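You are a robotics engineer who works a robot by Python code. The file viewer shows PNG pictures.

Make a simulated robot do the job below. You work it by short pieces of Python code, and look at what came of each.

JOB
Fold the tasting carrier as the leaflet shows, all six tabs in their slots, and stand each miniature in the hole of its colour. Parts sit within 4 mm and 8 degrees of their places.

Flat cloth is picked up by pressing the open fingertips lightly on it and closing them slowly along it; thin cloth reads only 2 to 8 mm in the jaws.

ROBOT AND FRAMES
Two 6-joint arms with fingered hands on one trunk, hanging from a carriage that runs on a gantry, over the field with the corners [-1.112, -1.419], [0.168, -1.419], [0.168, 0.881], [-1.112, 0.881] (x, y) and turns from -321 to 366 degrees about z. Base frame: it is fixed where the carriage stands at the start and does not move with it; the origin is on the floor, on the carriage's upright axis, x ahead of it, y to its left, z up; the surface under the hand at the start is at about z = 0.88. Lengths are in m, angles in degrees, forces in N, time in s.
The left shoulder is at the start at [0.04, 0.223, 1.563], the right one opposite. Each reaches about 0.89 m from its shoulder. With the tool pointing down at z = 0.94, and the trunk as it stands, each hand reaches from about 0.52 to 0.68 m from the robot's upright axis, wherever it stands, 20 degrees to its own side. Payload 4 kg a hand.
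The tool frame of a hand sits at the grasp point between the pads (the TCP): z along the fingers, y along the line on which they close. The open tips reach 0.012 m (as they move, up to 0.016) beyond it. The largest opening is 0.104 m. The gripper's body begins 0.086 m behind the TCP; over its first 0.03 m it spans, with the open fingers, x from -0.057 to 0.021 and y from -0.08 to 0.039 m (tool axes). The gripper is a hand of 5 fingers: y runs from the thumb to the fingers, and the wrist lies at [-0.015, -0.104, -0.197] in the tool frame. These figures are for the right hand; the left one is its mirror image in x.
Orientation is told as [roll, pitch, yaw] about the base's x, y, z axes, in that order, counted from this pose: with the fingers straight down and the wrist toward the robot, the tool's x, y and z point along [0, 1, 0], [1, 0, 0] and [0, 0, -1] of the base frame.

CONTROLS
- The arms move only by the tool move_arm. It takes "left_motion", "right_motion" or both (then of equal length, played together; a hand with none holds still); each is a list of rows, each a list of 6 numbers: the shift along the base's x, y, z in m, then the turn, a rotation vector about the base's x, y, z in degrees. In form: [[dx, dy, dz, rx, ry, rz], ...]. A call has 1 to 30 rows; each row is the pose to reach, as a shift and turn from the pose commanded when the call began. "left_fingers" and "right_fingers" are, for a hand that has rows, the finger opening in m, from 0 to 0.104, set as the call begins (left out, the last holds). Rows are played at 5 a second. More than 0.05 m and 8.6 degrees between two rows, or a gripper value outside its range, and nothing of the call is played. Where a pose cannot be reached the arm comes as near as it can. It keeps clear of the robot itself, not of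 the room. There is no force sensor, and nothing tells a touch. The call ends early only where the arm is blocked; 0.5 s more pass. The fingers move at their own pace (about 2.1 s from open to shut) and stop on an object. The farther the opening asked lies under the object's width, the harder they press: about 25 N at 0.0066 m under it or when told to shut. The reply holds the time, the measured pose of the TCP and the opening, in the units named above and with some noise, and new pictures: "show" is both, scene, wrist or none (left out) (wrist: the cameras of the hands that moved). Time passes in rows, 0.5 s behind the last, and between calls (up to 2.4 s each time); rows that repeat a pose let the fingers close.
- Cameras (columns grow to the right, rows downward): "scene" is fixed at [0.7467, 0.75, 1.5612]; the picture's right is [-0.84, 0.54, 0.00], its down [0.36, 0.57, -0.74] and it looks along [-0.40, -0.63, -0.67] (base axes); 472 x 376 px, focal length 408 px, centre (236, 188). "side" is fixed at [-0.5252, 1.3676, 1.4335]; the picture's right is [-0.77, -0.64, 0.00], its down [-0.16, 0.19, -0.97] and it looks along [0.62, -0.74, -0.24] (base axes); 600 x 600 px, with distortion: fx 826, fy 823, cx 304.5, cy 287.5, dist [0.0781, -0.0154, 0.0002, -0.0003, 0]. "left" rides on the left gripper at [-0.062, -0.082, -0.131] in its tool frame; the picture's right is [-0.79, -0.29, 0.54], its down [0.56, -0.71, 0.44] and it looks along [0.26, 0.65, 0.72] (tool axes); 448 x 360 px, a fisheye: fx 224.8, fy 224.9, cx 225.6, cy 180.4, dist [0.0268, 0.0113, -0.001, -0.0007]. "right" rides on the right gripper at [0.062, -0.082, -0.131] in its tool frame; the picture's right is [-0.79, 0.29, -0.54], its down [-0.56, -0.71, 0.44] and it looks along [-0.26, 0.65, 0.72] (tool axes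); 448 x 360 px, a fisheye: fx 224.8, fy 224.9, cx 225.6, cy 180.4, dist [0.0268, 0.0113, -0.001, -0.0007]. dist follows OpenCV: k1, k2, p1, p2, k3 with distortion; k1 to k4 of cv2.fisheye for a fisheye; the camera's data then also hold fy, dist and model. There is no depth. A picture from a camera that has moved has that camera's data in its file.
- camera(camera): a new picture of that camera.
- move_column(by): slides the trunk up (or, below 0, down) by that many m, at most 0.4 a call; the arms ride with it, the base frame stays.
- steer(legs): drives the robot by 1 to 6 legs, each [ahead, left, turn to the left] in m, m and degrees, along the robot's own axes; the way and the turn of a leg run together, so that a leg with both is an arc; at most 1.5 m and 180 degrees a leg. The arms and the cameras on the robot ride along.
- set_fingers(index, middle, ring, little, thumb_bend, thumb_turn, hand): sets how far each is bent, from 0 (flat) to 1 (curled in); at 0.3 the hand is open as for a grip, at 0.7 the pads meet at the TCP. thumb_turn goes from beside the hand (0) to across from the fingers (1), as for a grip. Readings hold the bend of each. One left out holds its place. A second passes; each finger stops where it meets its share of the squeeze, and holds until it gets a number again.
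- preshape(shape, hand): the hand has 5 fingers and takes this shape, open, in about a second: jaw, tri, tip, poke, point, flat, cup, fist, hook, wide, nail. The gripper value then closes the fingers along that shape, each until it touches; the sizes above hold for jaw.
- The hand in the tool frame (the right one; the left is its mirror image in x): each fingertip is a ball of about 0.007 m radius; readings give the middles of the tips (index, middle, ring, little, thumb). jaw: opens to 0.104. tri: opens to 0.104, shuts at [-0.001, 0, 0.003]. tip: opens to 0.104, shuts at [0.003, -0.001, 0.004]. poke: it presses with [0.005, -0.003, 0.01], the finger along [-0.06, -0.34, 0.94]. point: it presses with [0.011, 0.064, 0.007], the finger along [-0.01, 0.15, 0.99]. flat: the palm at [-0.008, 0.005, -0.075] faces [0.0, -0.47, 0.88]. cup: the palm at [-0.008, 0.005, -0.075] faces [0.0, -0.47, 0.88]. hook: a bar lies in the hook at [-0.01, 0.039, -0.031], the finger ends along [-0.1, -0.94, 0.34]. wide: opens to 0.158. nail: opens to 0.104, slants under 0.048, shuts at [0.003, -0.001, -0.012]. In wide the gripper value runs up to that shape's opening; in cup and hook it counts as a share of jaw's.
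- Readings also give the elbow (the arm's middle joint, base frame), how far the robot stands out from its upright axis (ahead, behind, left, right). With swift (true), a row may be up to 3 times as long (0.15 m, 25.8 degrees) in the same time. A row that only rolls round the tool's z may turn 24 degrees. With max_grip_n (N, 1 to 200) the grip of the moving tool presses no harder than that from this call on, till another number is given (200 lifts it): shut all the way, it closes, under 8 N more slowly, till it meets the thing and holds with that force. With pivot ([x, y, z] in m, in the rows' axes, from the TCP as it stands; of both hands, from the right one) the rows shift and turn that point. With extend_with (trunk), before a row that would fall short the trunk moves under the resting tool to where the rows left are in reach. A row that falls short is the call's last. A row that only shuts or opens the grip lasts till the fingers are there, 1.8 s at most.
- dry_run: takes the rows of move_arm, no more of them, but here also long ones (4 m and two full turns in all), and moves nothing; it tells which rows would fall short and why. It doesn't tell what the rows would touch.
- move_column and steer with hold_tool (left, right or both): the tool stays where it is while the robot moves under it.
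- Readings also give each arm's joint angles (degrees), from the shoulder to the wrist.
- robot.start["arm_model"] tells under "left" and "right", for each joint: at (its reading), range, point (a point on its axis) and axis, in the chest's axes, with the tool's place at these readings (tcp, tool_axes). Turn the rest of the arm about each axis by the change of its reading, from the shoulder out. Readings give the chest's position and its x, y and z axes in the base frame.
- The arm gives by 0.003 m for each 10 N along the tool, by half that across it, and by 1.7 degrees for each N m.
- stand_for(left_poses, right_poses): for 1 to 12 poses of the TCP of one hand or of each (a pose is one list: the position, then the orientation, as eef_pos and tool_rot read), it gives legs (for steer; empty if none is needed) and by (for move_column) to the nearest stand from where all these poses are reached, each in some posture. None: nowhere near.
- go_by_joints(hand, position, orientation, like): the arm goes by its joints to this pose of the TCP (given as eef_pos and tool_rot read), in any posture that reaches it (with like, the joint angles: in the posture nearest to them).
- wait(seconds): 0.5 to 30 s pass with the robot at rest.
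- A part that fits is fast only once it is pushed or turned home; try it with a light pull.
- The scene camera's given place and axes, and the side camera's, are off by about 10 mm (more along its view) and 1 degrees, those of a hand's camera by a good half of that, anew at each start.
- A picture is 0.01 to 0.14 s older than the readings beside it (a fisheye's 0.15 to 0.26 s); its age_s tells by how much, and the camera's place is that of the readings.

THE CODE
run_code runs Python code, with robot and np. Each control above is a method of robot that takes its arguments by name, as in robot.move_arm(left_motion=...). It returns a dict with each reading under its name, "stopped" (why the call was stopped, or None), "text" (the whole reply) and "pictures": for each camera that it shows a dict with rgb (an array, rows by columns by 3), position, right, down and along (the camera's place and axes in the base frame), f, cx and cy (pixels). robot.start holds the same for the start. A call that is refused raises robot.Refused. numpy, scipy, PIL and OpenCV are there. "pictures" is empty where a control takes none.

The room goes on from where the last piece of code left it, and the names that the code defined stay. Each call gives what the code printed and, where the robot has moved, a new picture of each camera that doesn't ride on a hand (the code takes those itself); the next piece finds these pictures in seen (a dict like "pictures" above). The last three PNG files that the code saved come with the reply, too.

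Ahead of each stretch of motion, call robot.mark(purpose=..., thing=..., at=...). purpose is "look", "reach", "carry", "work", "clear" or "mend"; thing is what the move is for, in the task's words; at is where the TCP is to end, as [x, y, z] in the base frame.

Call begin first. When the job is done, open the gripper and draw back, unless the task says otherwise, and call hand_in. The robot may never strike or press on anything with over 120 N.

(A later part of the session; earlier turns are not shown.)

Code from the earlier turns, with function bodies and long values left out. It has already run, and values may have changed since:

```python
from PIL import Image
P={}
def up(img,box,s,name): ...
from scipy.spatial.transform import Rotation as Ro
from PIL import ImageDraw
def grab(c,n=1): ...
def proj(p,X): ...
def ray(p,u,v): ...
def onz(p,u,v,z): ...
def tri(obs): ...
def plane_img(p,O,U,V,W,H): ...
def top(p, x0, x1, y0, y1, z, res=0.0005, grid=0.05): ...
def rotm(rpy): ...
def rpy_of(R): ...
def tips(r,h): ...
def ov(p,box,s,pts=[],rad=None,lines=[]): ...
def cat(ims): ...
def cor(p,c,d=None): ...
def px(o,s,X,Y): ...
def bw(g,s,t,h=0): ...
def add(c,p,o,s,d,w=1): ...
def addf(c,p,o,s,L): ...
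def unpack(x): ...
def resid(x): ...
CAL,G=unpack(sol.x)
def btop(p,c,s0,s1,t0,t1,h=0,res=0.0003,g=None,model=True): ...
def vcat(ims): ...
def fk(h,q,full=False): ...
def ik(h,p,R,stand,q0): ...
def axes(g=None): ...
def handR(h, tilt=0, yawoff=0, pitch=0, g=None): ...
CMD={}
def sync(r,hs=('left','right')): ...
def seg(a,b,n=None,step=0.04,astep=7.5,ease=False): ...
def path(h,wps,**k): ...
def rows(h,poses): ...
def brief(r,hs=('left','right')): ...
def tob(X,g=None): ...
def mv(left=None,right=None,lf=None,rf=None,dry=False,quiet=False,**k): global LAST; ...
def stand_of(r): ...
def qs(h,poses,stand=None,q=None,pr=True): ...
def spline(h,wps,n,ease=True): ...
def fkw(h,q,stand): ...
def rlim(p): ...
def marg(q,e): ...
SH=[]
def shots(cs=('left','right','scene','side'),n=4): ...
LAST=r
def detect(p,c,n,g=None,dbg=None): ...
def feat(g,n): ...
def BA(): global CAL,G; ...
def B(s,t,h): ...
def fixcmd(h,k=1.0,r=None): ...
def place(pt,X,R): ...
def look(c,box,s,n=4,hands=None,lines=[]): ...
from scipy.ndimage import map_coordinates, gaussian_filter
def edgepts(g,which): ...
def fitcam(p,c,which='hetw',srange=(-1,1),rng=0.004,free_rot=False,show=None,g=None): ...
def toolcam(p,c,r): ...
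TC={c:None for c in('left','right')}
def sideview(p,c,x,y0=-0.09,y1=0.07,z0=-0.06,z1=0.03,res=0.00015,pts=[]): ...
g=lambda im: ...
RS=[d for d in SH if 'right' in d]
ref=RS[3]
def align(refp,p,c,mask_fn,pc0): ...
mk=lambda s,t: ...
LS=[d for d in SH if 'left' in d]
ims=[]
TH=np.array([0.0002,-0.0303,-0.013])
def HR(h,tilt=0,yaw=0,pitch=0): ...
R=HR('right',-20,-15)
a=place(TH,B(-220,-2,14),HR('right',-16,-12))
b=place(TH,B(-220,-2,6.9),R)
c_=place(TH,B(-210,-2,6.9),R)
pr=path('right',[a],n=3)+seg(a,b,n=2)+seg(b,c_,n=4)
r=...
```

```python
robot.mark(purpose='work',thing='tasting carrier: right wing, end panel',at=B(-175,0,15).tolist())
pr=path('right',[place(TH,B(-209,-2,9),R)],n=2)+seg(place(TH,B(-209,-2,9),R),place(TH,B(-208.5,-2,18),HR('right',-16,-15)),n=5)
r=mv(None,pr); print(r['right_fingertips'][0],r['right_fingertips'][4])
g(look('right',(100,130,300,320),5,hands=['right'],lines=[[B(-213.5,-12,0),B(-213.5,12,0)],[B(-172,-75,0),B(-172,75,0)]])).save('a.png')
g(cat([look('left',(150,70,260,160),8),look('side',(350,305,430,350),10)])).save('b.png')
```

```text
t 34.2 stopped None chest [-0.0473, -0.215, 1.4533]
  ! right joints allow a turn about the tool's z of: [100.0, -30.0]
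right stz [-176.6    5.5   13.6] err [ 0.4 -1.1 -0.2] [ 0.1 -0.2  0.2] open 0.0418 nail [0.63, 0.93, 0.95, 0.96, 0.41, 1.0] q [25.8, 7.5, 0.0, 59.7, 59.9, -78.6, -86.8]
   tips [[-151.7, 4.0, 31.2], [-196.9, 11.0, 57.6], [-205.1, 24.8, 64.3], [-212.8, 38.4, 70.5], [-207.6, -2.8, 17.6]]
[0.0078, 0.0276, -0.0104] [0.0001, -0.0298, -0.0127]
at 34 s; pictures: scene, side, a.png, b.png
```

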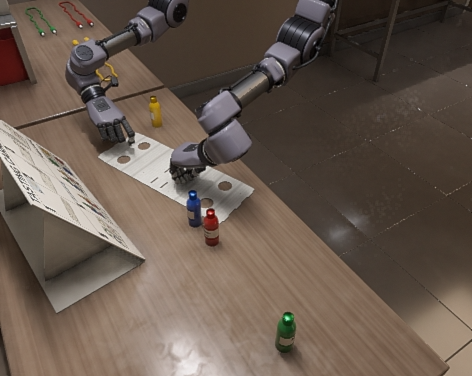

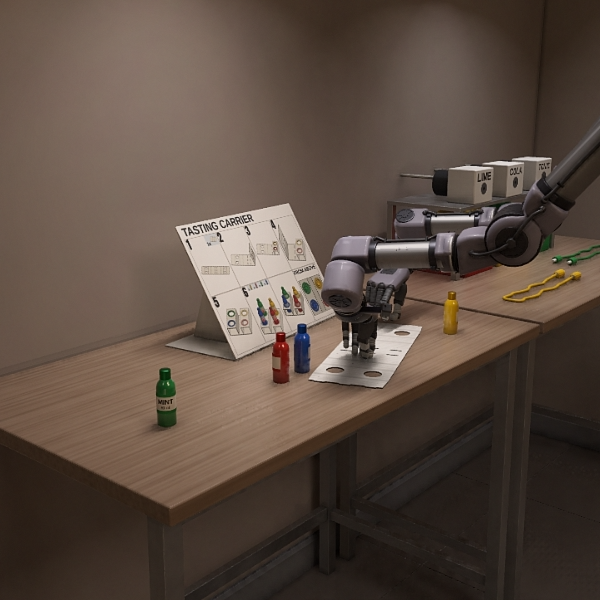

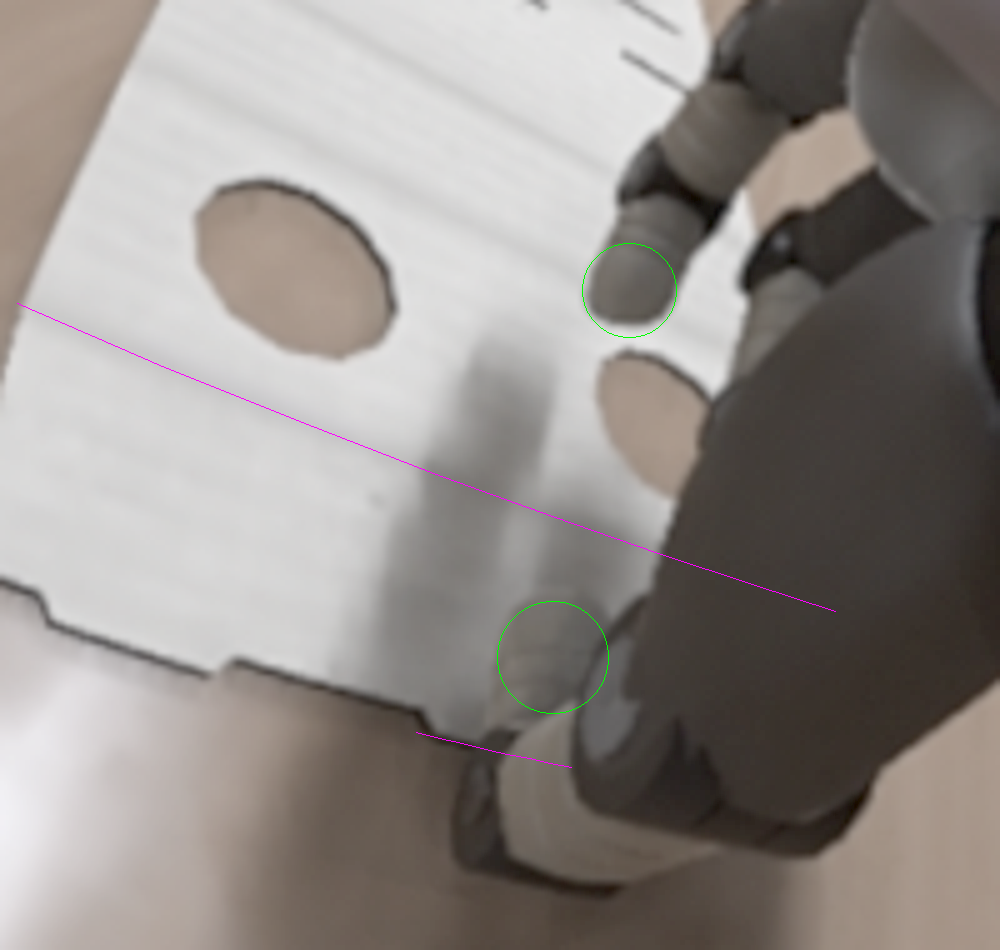

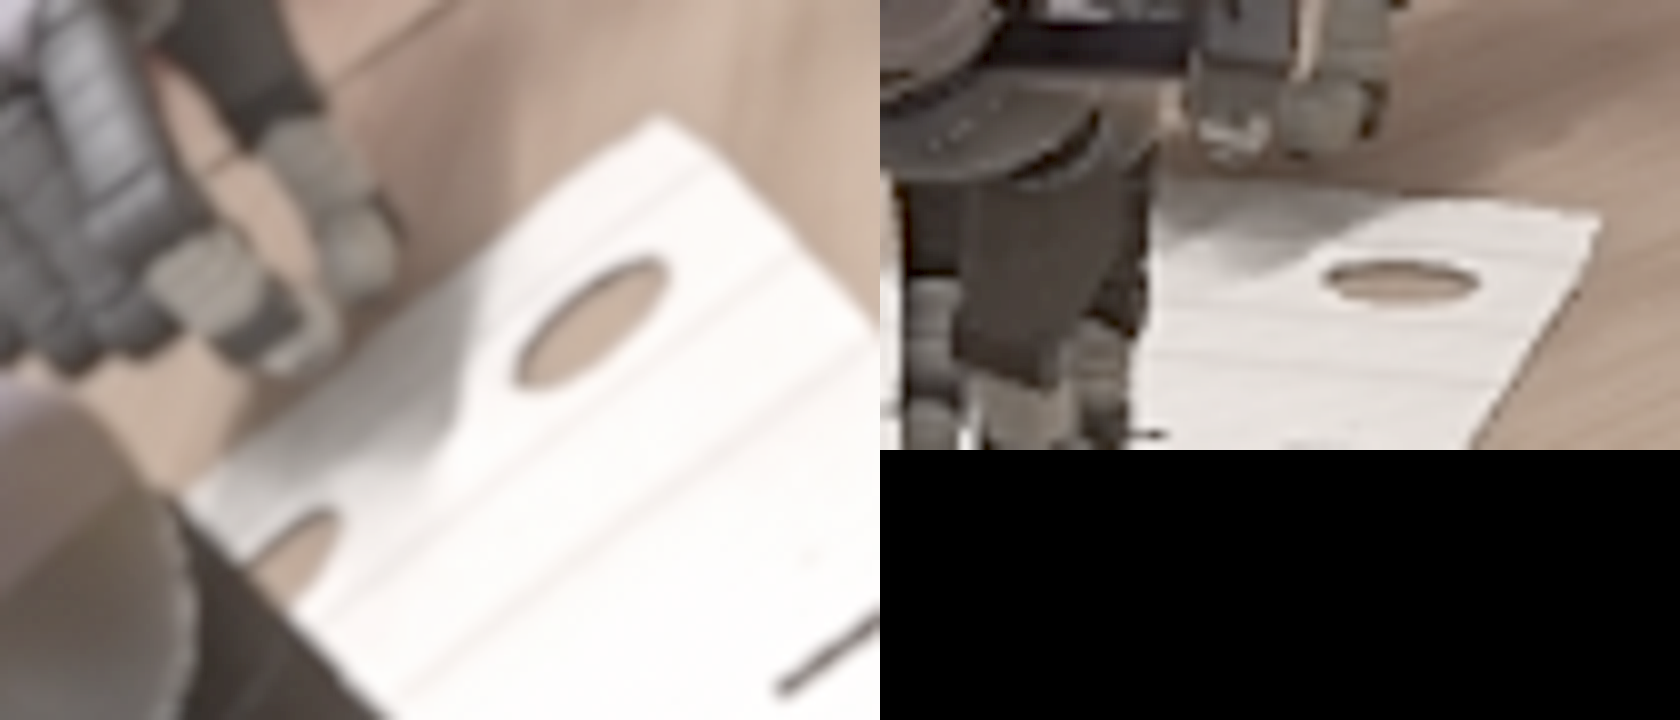

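```python
SS=[d for d in SH if 'side' in d]; LS=[d for d in SH if 'left' in d]; RS=[d for d in SH if 'right' in d]
edge=[B(-210.7,-36,0),B(-210.7,-12,0),B(-213.7,-10,0),B(-213.7,10,0),B(-210.7,12,0),B(-210.7,36,0)]
def z_(d,c,box,s,on):
    return g(ov(cor(d[c],c),box,s,tips(d['r'],'right')[[0,4]] if on else [],0.007,lines=[edge] if on else []))
vcat([cat([z_(d,'side',(380,308,408,330),28,on) for d in SS[-2:]]) for on in(0,1)]).save('a.png')
vcat([cat([z_(d,'left',(183,92,218,122),20,on) for d in LS[-2:]]) for on in(0,1)]).save('b.png')
for d in RS[3:]:
    q,x=align(ref['right'],d['right'],'right',mk,cor(d['right'],'right'))
    Mc=np.array([q['right'],q['down'],q['along']]).T; Mt=np.array([TC['right'][k] for k in('right','down','along')]).T
    Rt=Mc@np.linalg.inv(Mt); pt=q['position']-Rt@TC['right']['position']
    print(np.round(tob(pt)*1000,1).tolist(),'read',np.round(tob(d['r']['right_eef_pos'])*1000,1),'thumb',np.round(tob(pt+Rt@np.array(d['r']['right_fingertips'][4]))*1000,1).tolist())
```

```text
[-189.1, -0.1, -0.8] read [-189.5    0.3    0. ] thumb [-220.9, -0.3, 8.2]
[-182.0, 0.1, -0.4] read [-180.5   -0.8   -0.3] thumb [-213.8, -0.1, 8.6]
[-188.3, 0.4, -2.5] read [-188.7    0.9   -2.5] thumb [-218.6, -1.3, 7.9]
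[-180.1, 1.6, -0.9] read [-179.7    2.6    1.1] thumb [-212.8, 1.6, 8.5]
[-177.2, 0.4, 2.1] read [-178.1    0.5    3.8] thumb [-207.8, 0.5, 14.9]
[-183.5, 7.5, 6.4] read [-181.1    8.4    7.1] thumb [-215.9, -0.9, 8.8]
[-176.4, 6.7, 13.7] read [-176.6    5.5   13.6] thumb [-207.4, -1.7, 17.6]
at 34 s; pictures: a.png, b.png
```

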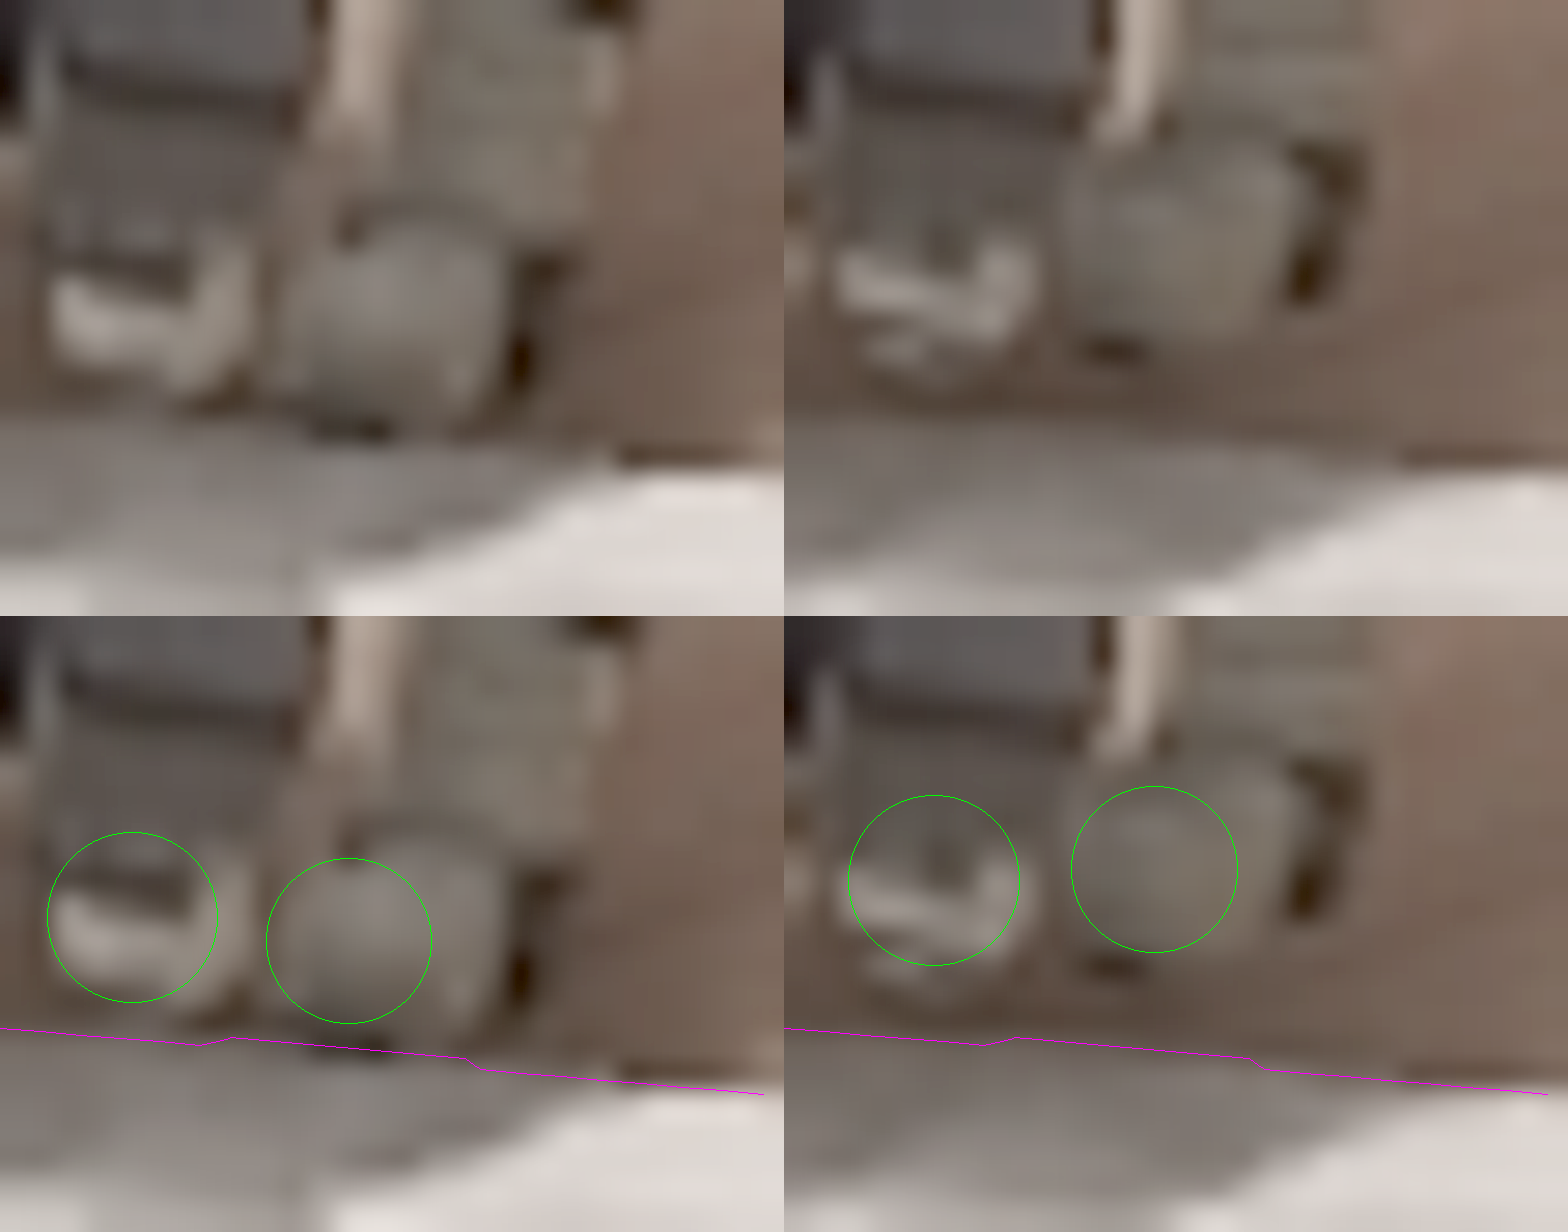

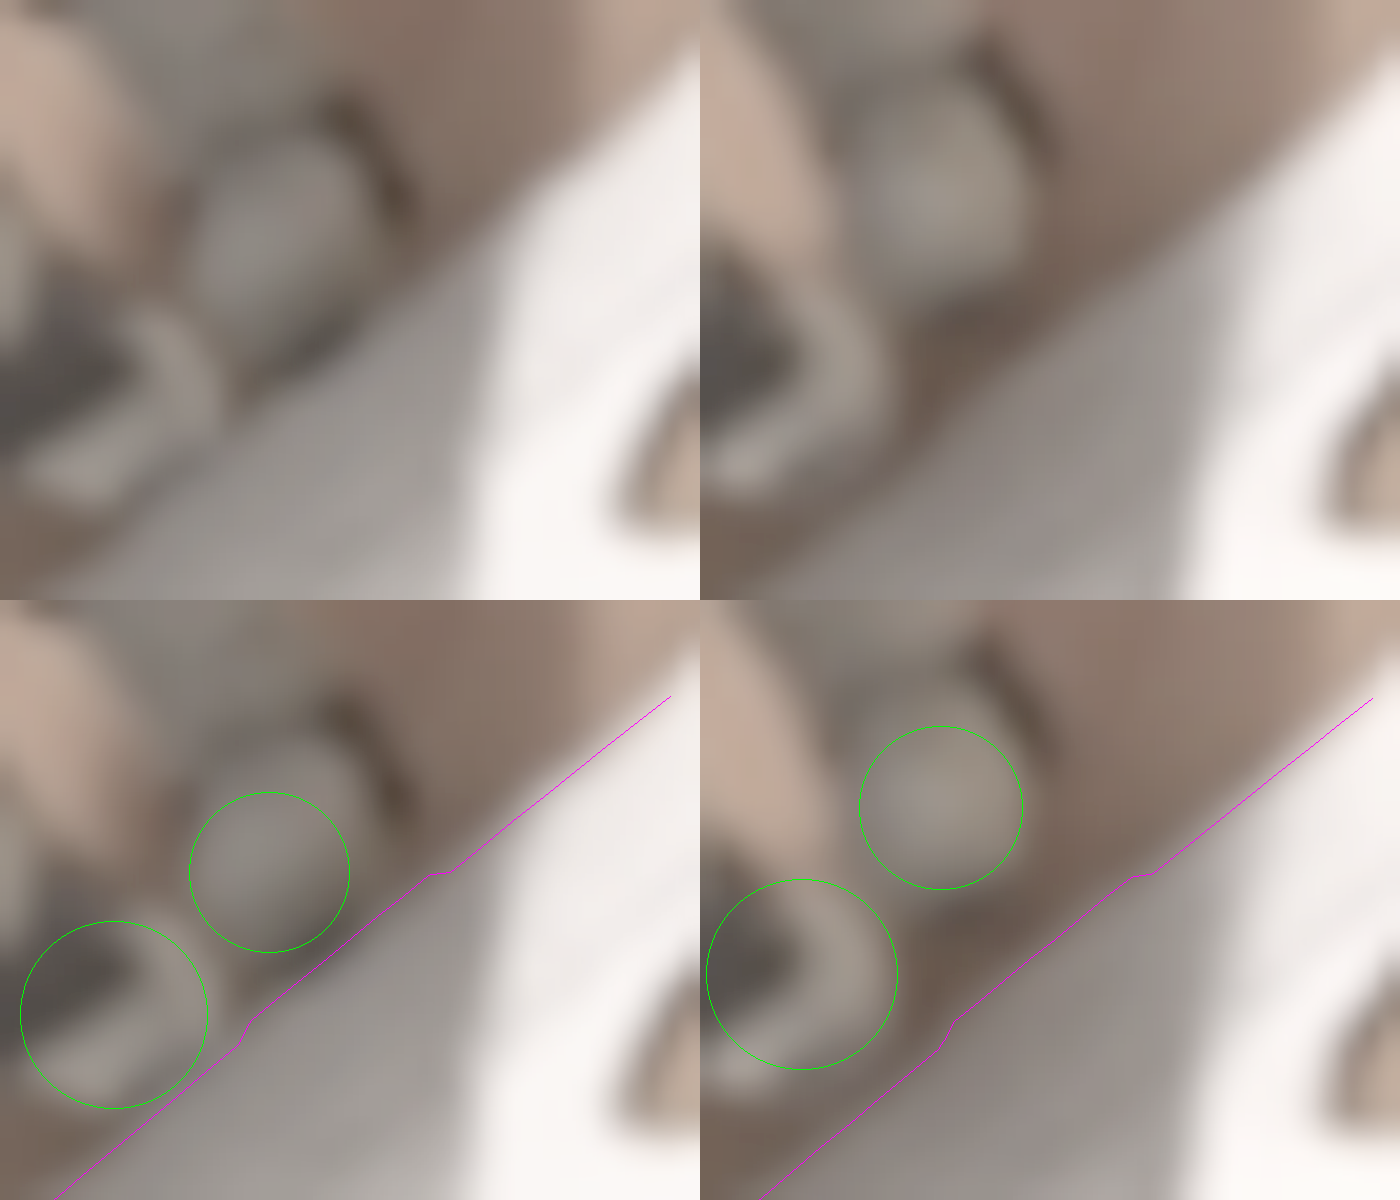

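```python
def cp(d,c): return cor(d[c],c)
ob=[(cp(SS[-1],'side'),*px((380,308),28,1320-784,228)),(cp(RS[-1],'right'),*px((100,130),5,482,803)),(cp(LS[-1],'left'),*px((183,92),20,1018-700,100))]
X,e=tri(ob); R_=rotm(LAST['right_tool_rot']); print(e,tob(X)*1000,R_.T@(X-LAST['right_eef_pos']))
ob=[(cp(SS[-2],'side'),*px((380,308),28,530,322)),(cp(RS[-2],'right'),*px((130,130),5,328,812)),(cp(LS[-2],'left'),*px((183,92),20,372,155))]
r_=RS[-2]['r']; X,e=tri(ob); R_=rotm(r_['right_tool_rot']); print(e,tob(X)*1000,R_.T@(X-r_['right_eef_pos']))
ob=[(cp(SS[-1],'side'),*px((380,308),28,1115-784,350)),(cp(LS[-1],'left'),*px((183,92),20,965-700,318))]
X,e=tri(ob); print('nail',e,tob(X)*1000)
p=grab('scene',8)
g(ov(cor(p,'scene'),(100,112,150,156),24,tips(LAST,'right')[[0,4]],0.007)).save('a.png')
g(ov(cp(RS[-1],'right'),(180,235,250,315),14)).save('b.png')
```

```text
[[-0.4, 0.0], [-0.4, 0.1], [0.2, -0.4]] [-227.5189002   -11.95201342   15.150382  ] [ 0.0038586  -0.05117903 -0.01636935]
[[-0.1, -0.1], [0.1, 0.0], [0.2, -0.0]] [-234.20961016  -11.0179504     5.21625986] [ 0.00520601 -0.05358171 -0.01738061]
nail [[-0.2, 0.2], [-0.0, -0.3]] [-237.64581321    6.84493326   -0.4245925 ]
at 34 s; pictures: a.png, b.png
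```

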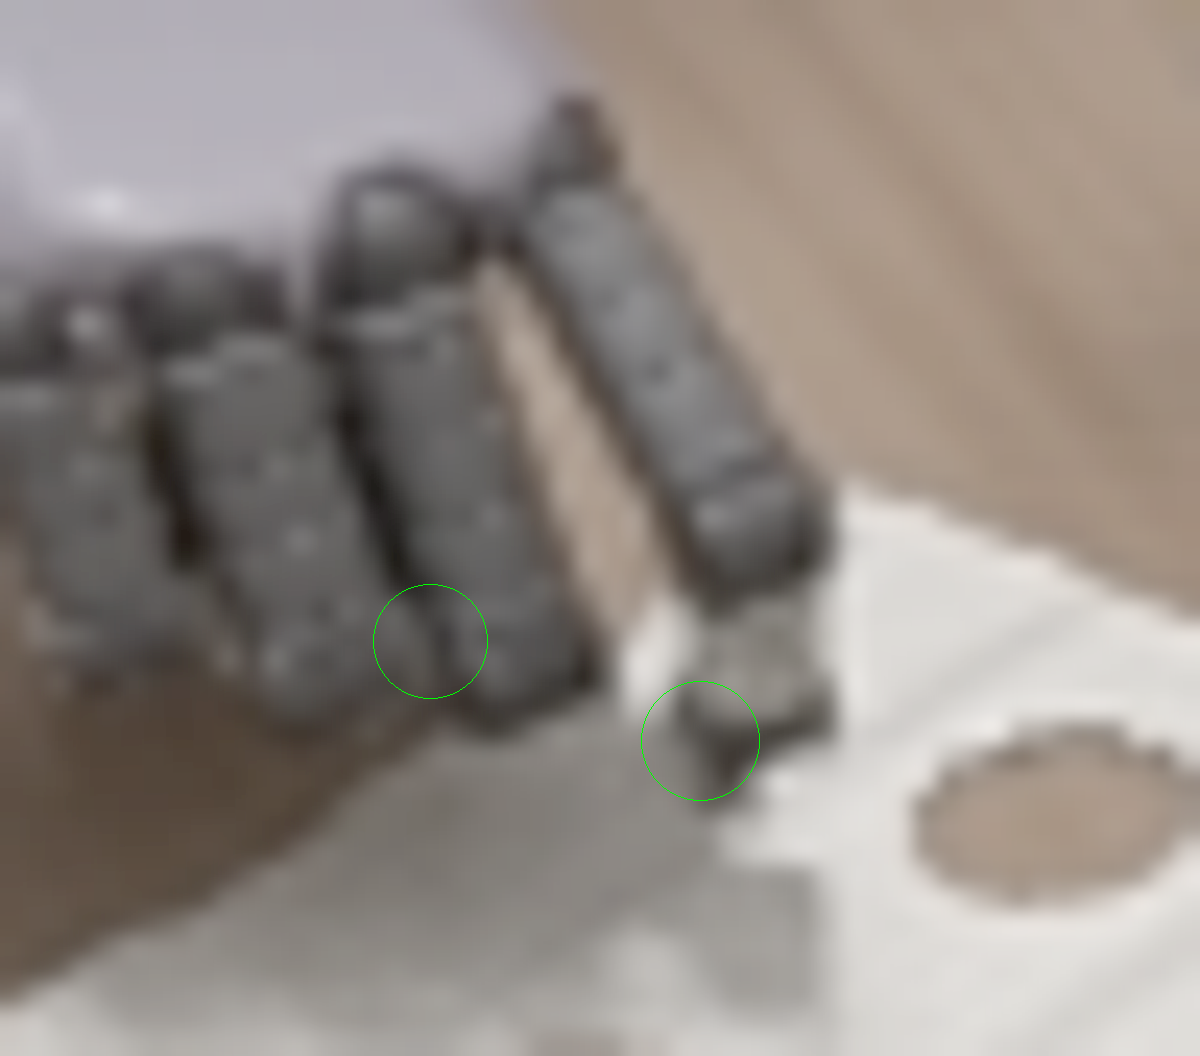

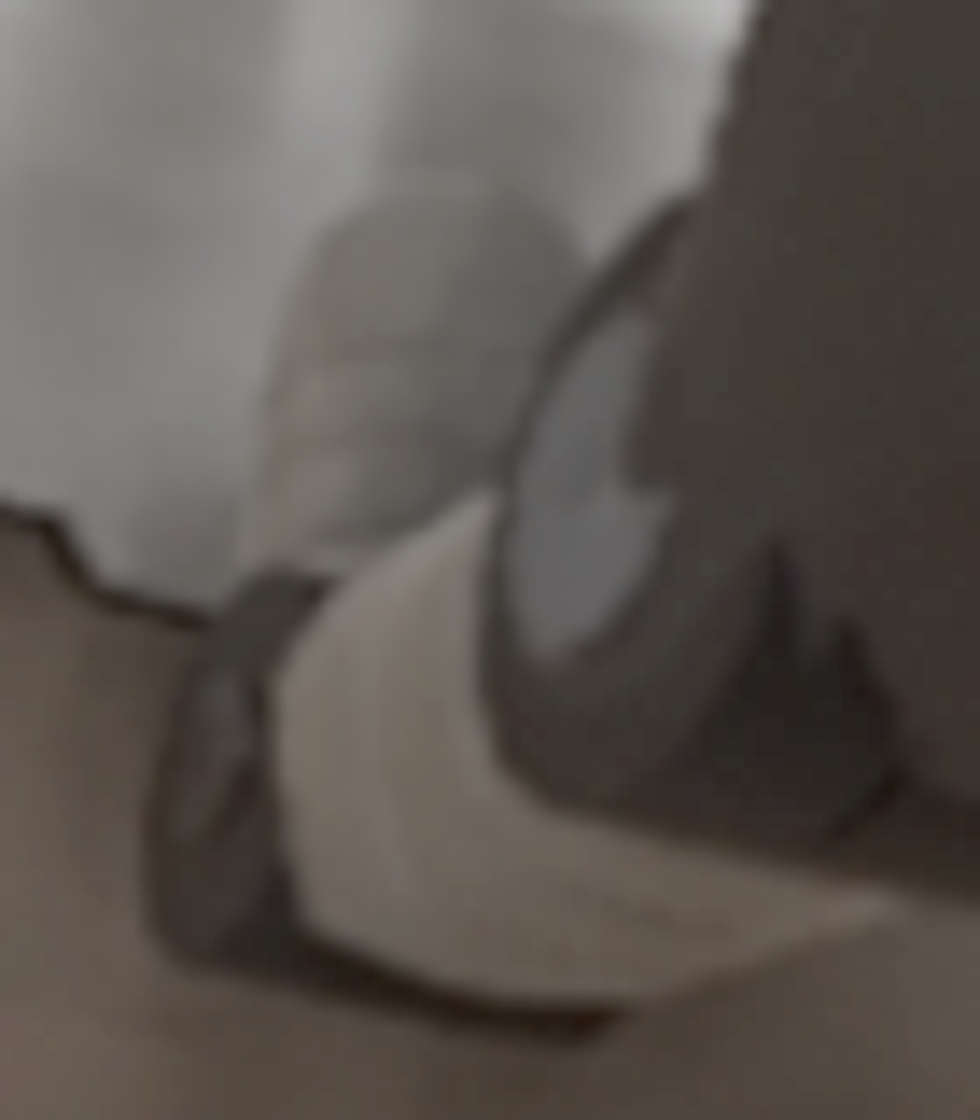

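```python
robot.mark(purpose='mend',thing='tasting carrier: right wing, end panel',at=B(-180,0,0).tolist())
R=HR('right',-5.5,-12)
a=place(TH,B(-224,-1,14),R); b=place(TH,B(-224,-1,5.2),R); c_=place(TH,B(-213,-1,5.2),R)
pr=path('right',[a],n=3)+seg(a,b,n=2)+seg(b,c_,n=4)
r=mv(None,pr); print(r['right_fingertips'][0],r['right_fingertips'][4])
def rel(d):
    q,x=align(ref['right'],d['right'],'right',mk,cor(d['right'],'right'))
    Mc=np.array([q['right'],q['down'],q['along']]).T; Mt=np.array([TC['right'][k] for k in('right','down','along')]).T
    Rt=Mc@np.linalg.inv(Mt); pt=q['position']-Rt@TC['right']['position']
    print('thumb by picture',np.round(tob(pt+Rt@np.array(d['r']['right_fingertips'][4]))*1000,1).tolist())
g(look('right',(100,130,300,320),5,hands=['right'],lines=[edge,[B(-172,-75,0),B(-172,75,0)]])).save('a.png'); rel(SH[-1])
g(cat([look('left',(175,70,245,135),12,lines=[edge]),look('side',(370,303,425,345),18,lines=[edge])])).save('b.png')
```

```text
t 36.4 stopped None chest [-0.0468, -0.2156, 1.4534]
  ! right joints allow a turn about the tool's z of: [90.0, -20.0]
right stz [-187.     6.3   -3.2] err [-4.6  0.6  1.7] [-0.2 -0.2  0.2] open 0.0455 nail [0.63, 0.93, 0.95, 0.96, 0.39, 1.0] q [28.6, 3.9, 0.0, 55.9, 46.0, -79.5, -86.8]
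   tips [[-159.4, 4.1, 9.7], [-198.5, 14.6, 43.5], [-204.7, 29.1, 50.9], [-210.5, 43.3, 57.7], [-219.7, -0.5, 7.1]]
[0.0078, 0.0276, -0.0104] [0.0, -0.0324, -0.0133]
thumb by picture [-219.3, -0.7, 6.5]
at 36 s; pictures: scene, side, a.png, b.png
```

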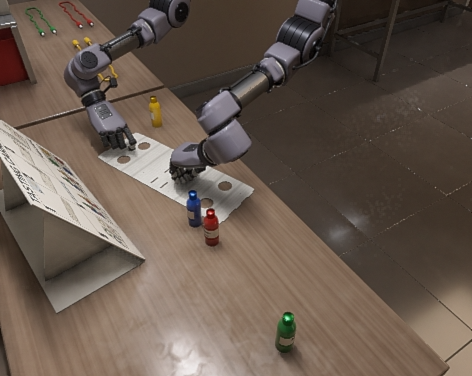

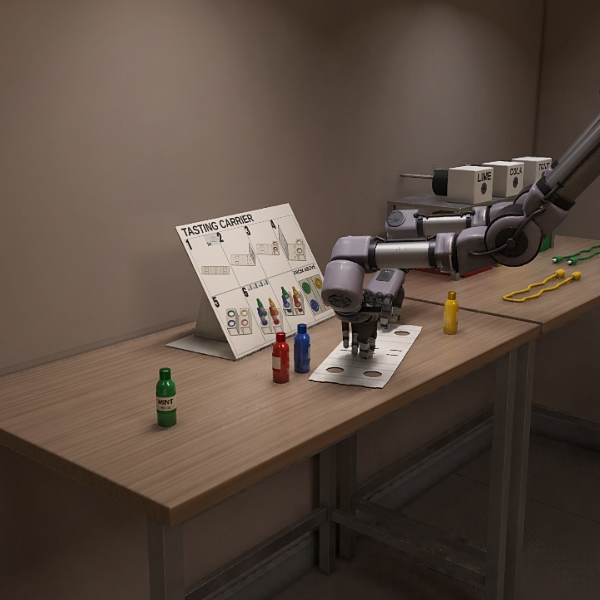

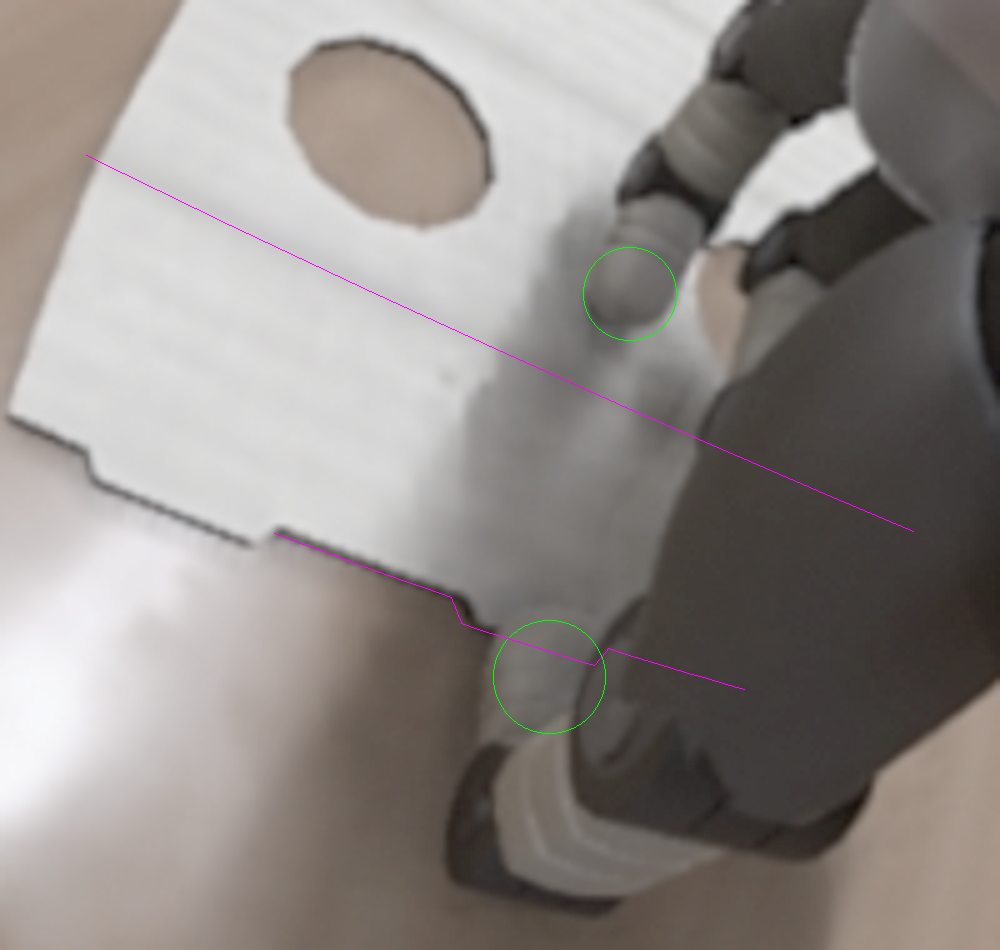

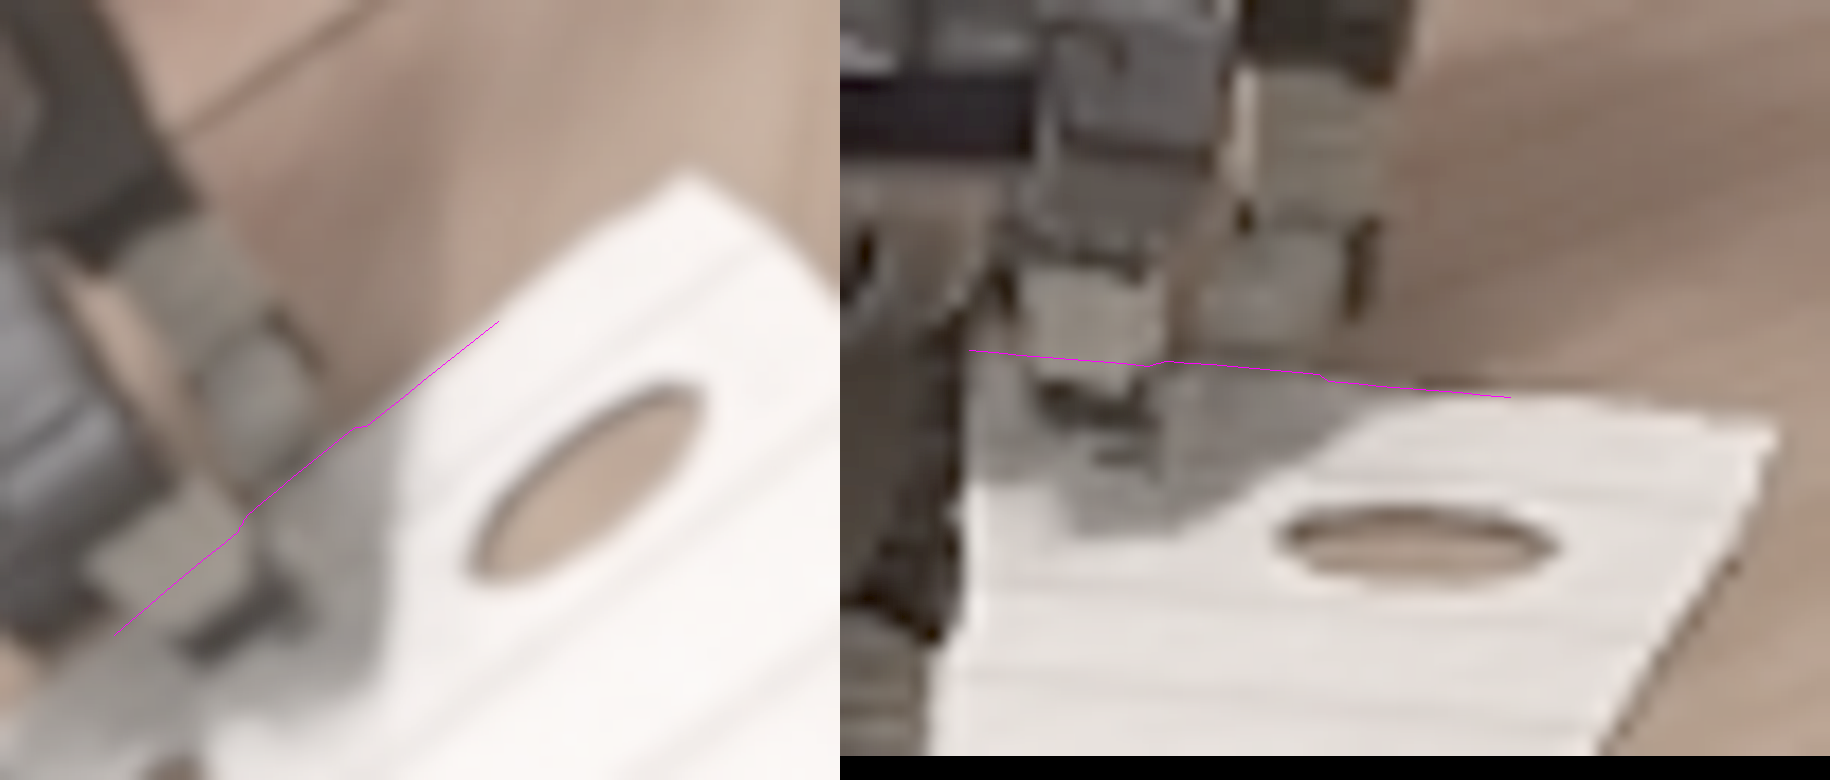

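```python
robot.mark(purpose='work',thing='tasting carrier: right wing, end panel',at=B(-178,0,5).tolist())
a=place(TH,B(-213,-1,8),HR('right',-3.5,-12)); b=place(TH,B(-212,-1,17),HR('right',4.5,-12))
pr=path('right',[a],n=2)+seg(a,b,n=4)
r=mv(None,pr); print(r['right_fingertips'][0],r['right_fingertips'][4])
g(look('right',(100,130,300,320),5,hands=['right'],lines=[edge,[B(-172,-75,0),B(-172,75,0)]])).save('a.png')
g(cat([look('left',(175,70,245,135),12,lines=[edge]),look('side',(370,303,425,345),18,lines=[edge])])).save('b.png')
```

```text
t 38.1 stopped None chest [-0.0469, -0.2153, 1.4533]
  ! right joints allow a turn about the tool's z of: [70.0, -30.0]
right stz [-185.2    4.7    2. ] err [-1.7 -0.6  0.4] [-0.1 -0.   0.1] open 0.0447 nail [0.66, 0.94, 0.96, 0.97, 0.39, 1.0] q [28.2, -0.3, 0.0, 59.4, 31.9, -81.7, -81.2]
   tips [[-158.3, 2.5, 11.7], [-187.7, 14.2, 50.4], [-192.4, 30.0, 59.4], [-198.8, 45.2, 66.1], [-214.9, -1.2, 16.1]]
[0.0077, 0.025, -0.0117] [-0.0003, -0.0313, -0.0116]
at 38 s; pictures: scene, side, a.png, b.png
```

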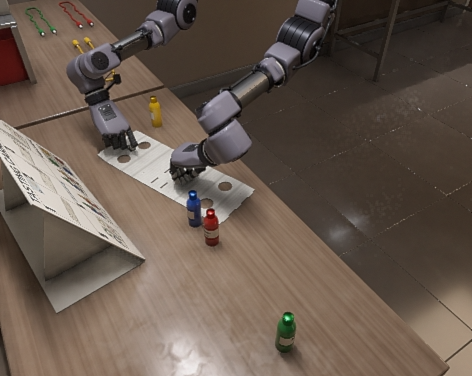

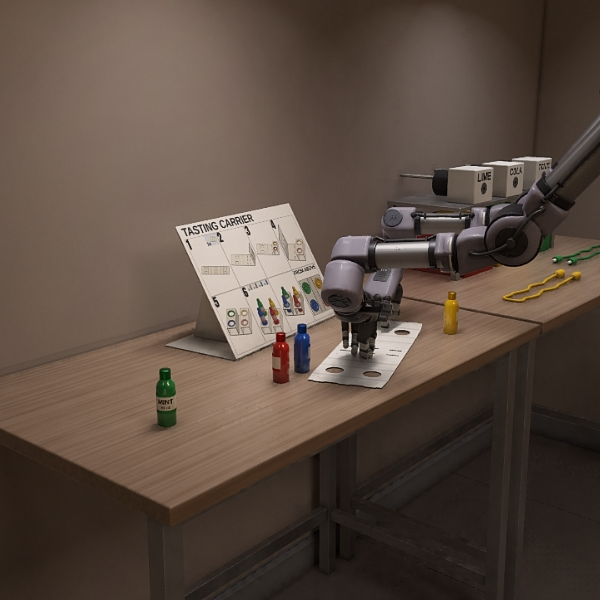

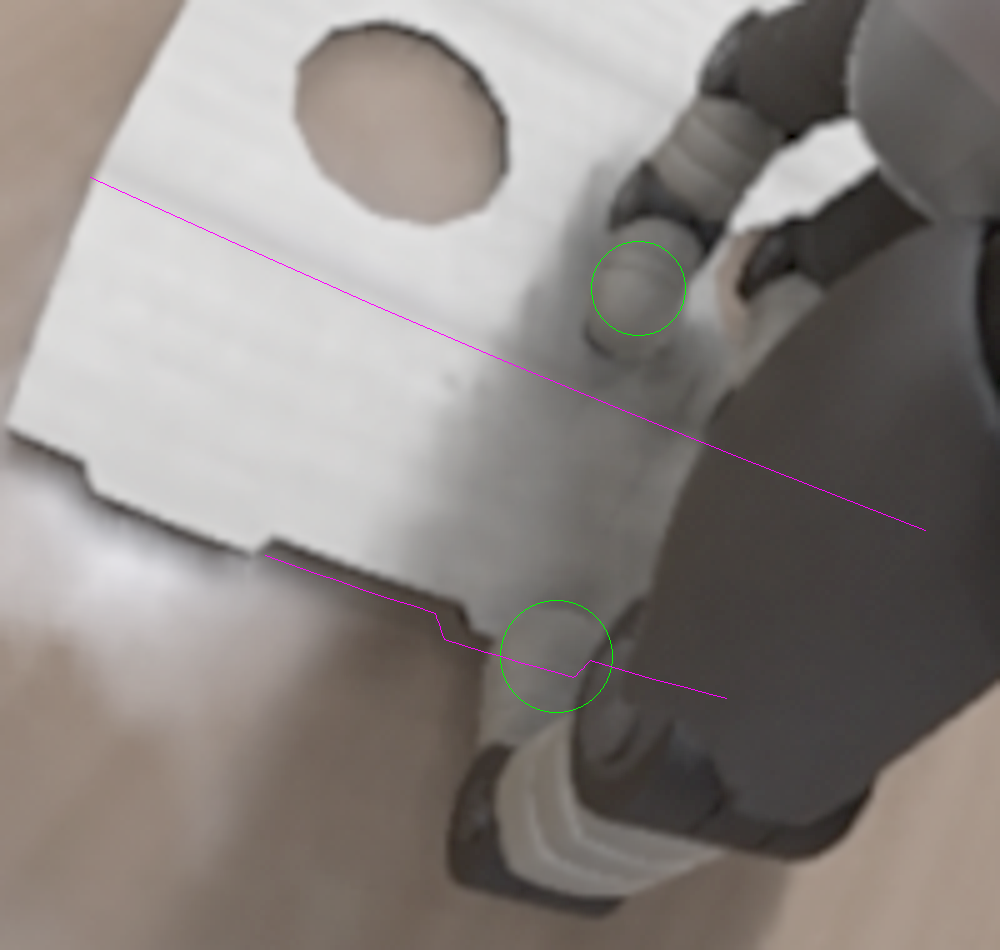

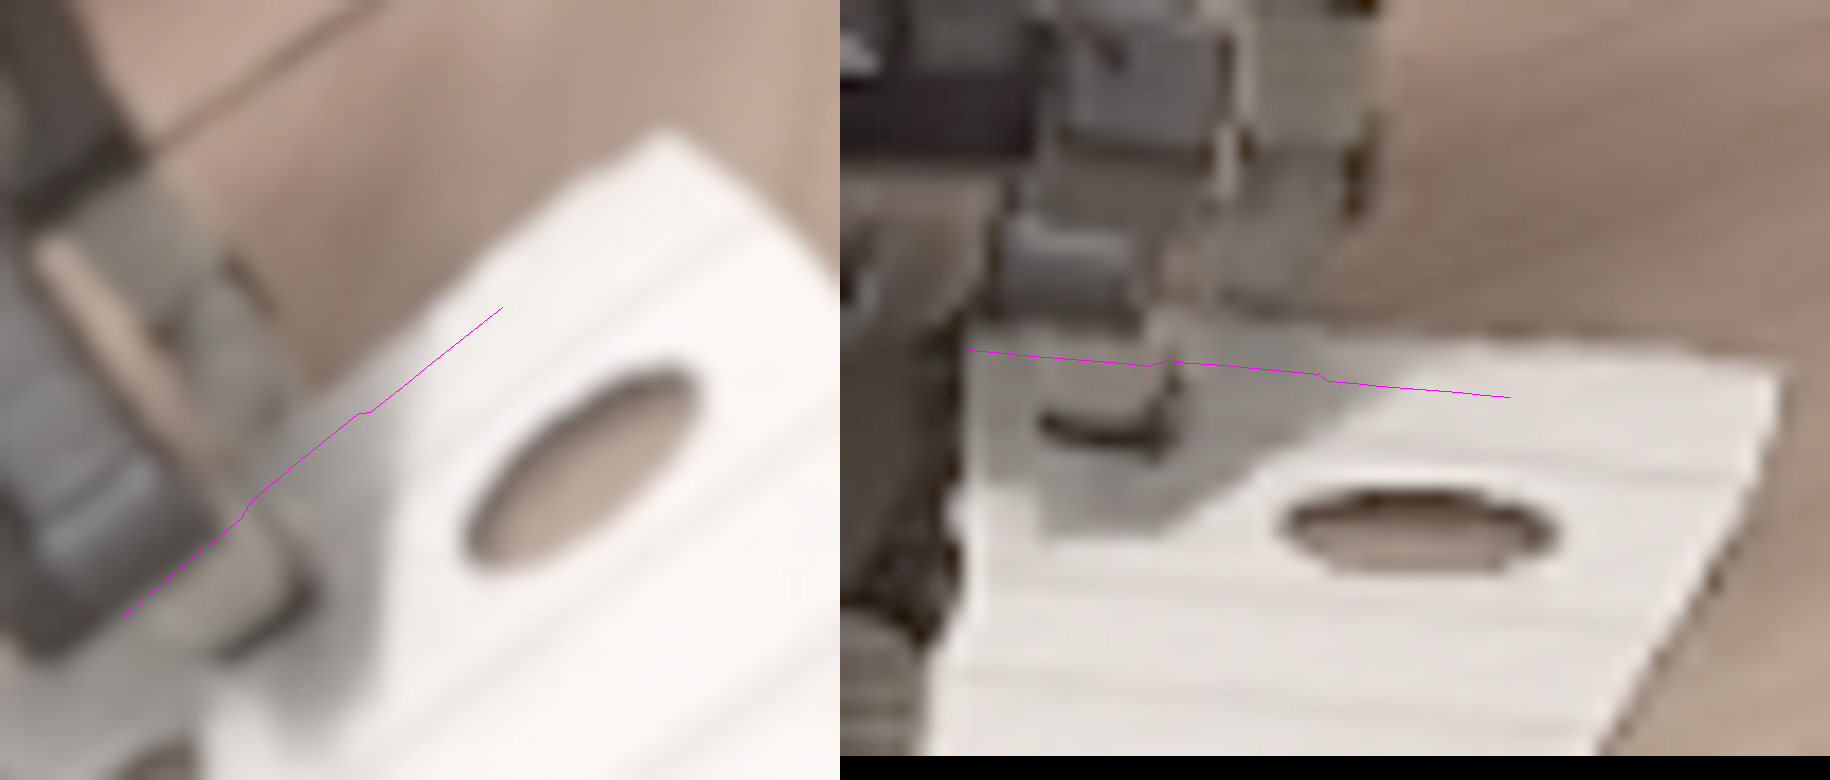

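```python
LA,LB,LC,LT,TK=40.0,58.0,38.6,41.6,2.8
ST=dict(ds=0,dt=0,dy=0,R1=0,R2=0,R3=0,L1=0,L2=0,L3=0,lift=0)
def chain(a):  # outward distance u and height h of the creases (mid-plane), mm
    P_=[np.array([74.,-TK/2])]; ph=np.cumsum(a)
    for L,f in zip((LA,LB,LC),np.radians(ph)): P_.append(P_[-1]+L*np.array([np.cos(f),np.sin(f)]))
    return np.array(P_),ph
def wp(st,side,panel,l,t,n=0):
    # point on a panel: l along it from its inner crease, n toward the inner (white, upper) face
    sg=1 if side=='L' else -1
    if panel==0: u,h=l,-TK/2+n
    else:
        P_,ph=chain([st[side+k] for k in '123']); f=np.radians(ph[panel-1]); u,h=P_[panel-1]+l*np.array([np.cos(f),np.sin(f)])+n*np.array([-np.sin(f),np.cos(f)])
    s=sg*u; h=h+st['lift']*(74-s)/148
    a=np.radians(st['dy']); return B(st['ds']+s*np.cos(a)+t*np.sin(a),st['dt']+t*np.cos(a)-s*np.sin(a),h)
def mlines(st,n=0,sides='LR'):
    L=[]
    for sd in sides:
        f=lambda p,l,t:wp(st,sd,p,l,t,n)
        for tg in(-1,1): L.append([f(0,0,75*tg),f(1,0,75*tg),f(1,LA,75*tg),f(2,0,75*tg),f(2,LB,75*tg),f(3,0,75*tg),f(3,LC,72*tg)])
        for p in(1,2,3): L.append([f(p,0,-75),f(p,0,75)])
        e=[f(3,LC,-72)]
        for t0 in(-50,0,50):
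            e+=[f(3,LC,t0-12),f(3,LT,t0-10),f(3,LT,t0+10),f(3,LC,t0+12)]
            L.append([wp(st,sd,0,16.3+a,t0+b,TK/2) for a,b in[(-2.3,-12.8),(2.3,-12.8),(2.3,12.8),(-2.3,12.8),(-2.3,-12.8)]])
        L.append(e+[f(3,LC,72)])
        for t0 in(-38,38): L.append([f(2,29+18*np.cos(a),t0+18*np.sin(a)) for a in np.linspace(0,2*np.pi,13)])
    return L
CUR={}
def snap(cs=('left','right','scene','side'),n=4):
    for c in cs: CUR[c]=grab(c,n)
    SH.append(dict({c:CUR[c] for c in cs},r=LAST))
BOX={}
def view(c,box,s,st=None,n=0,gam=True,sides='LR',hands=None):
    p=dict(cor(CUR[c],c))
    if gam: p['rgb']=(255*(p['rgb']/255.)**0.75).astype(np.uint8)
    BOX[c]=(box,s)
    return ov(p,box,s,[] if hands is None else np.vstack([tips(LAST,h) for h in hands]),0.007,lines=mlines(st,n,sides) if st else [])
snap()
ST.update(R1=0,R2=4,R3=3)
cat([view('side',(300,300,430,395),7,ST,1.4),view('scene',(90,120,260,240),5.5,ST,1.4)]).save('a.png')
view('left',(170,60,420,330),4,ST,1.4).save('b.png')
```

```text
at 38 s; pictures: a.png, b.png
```

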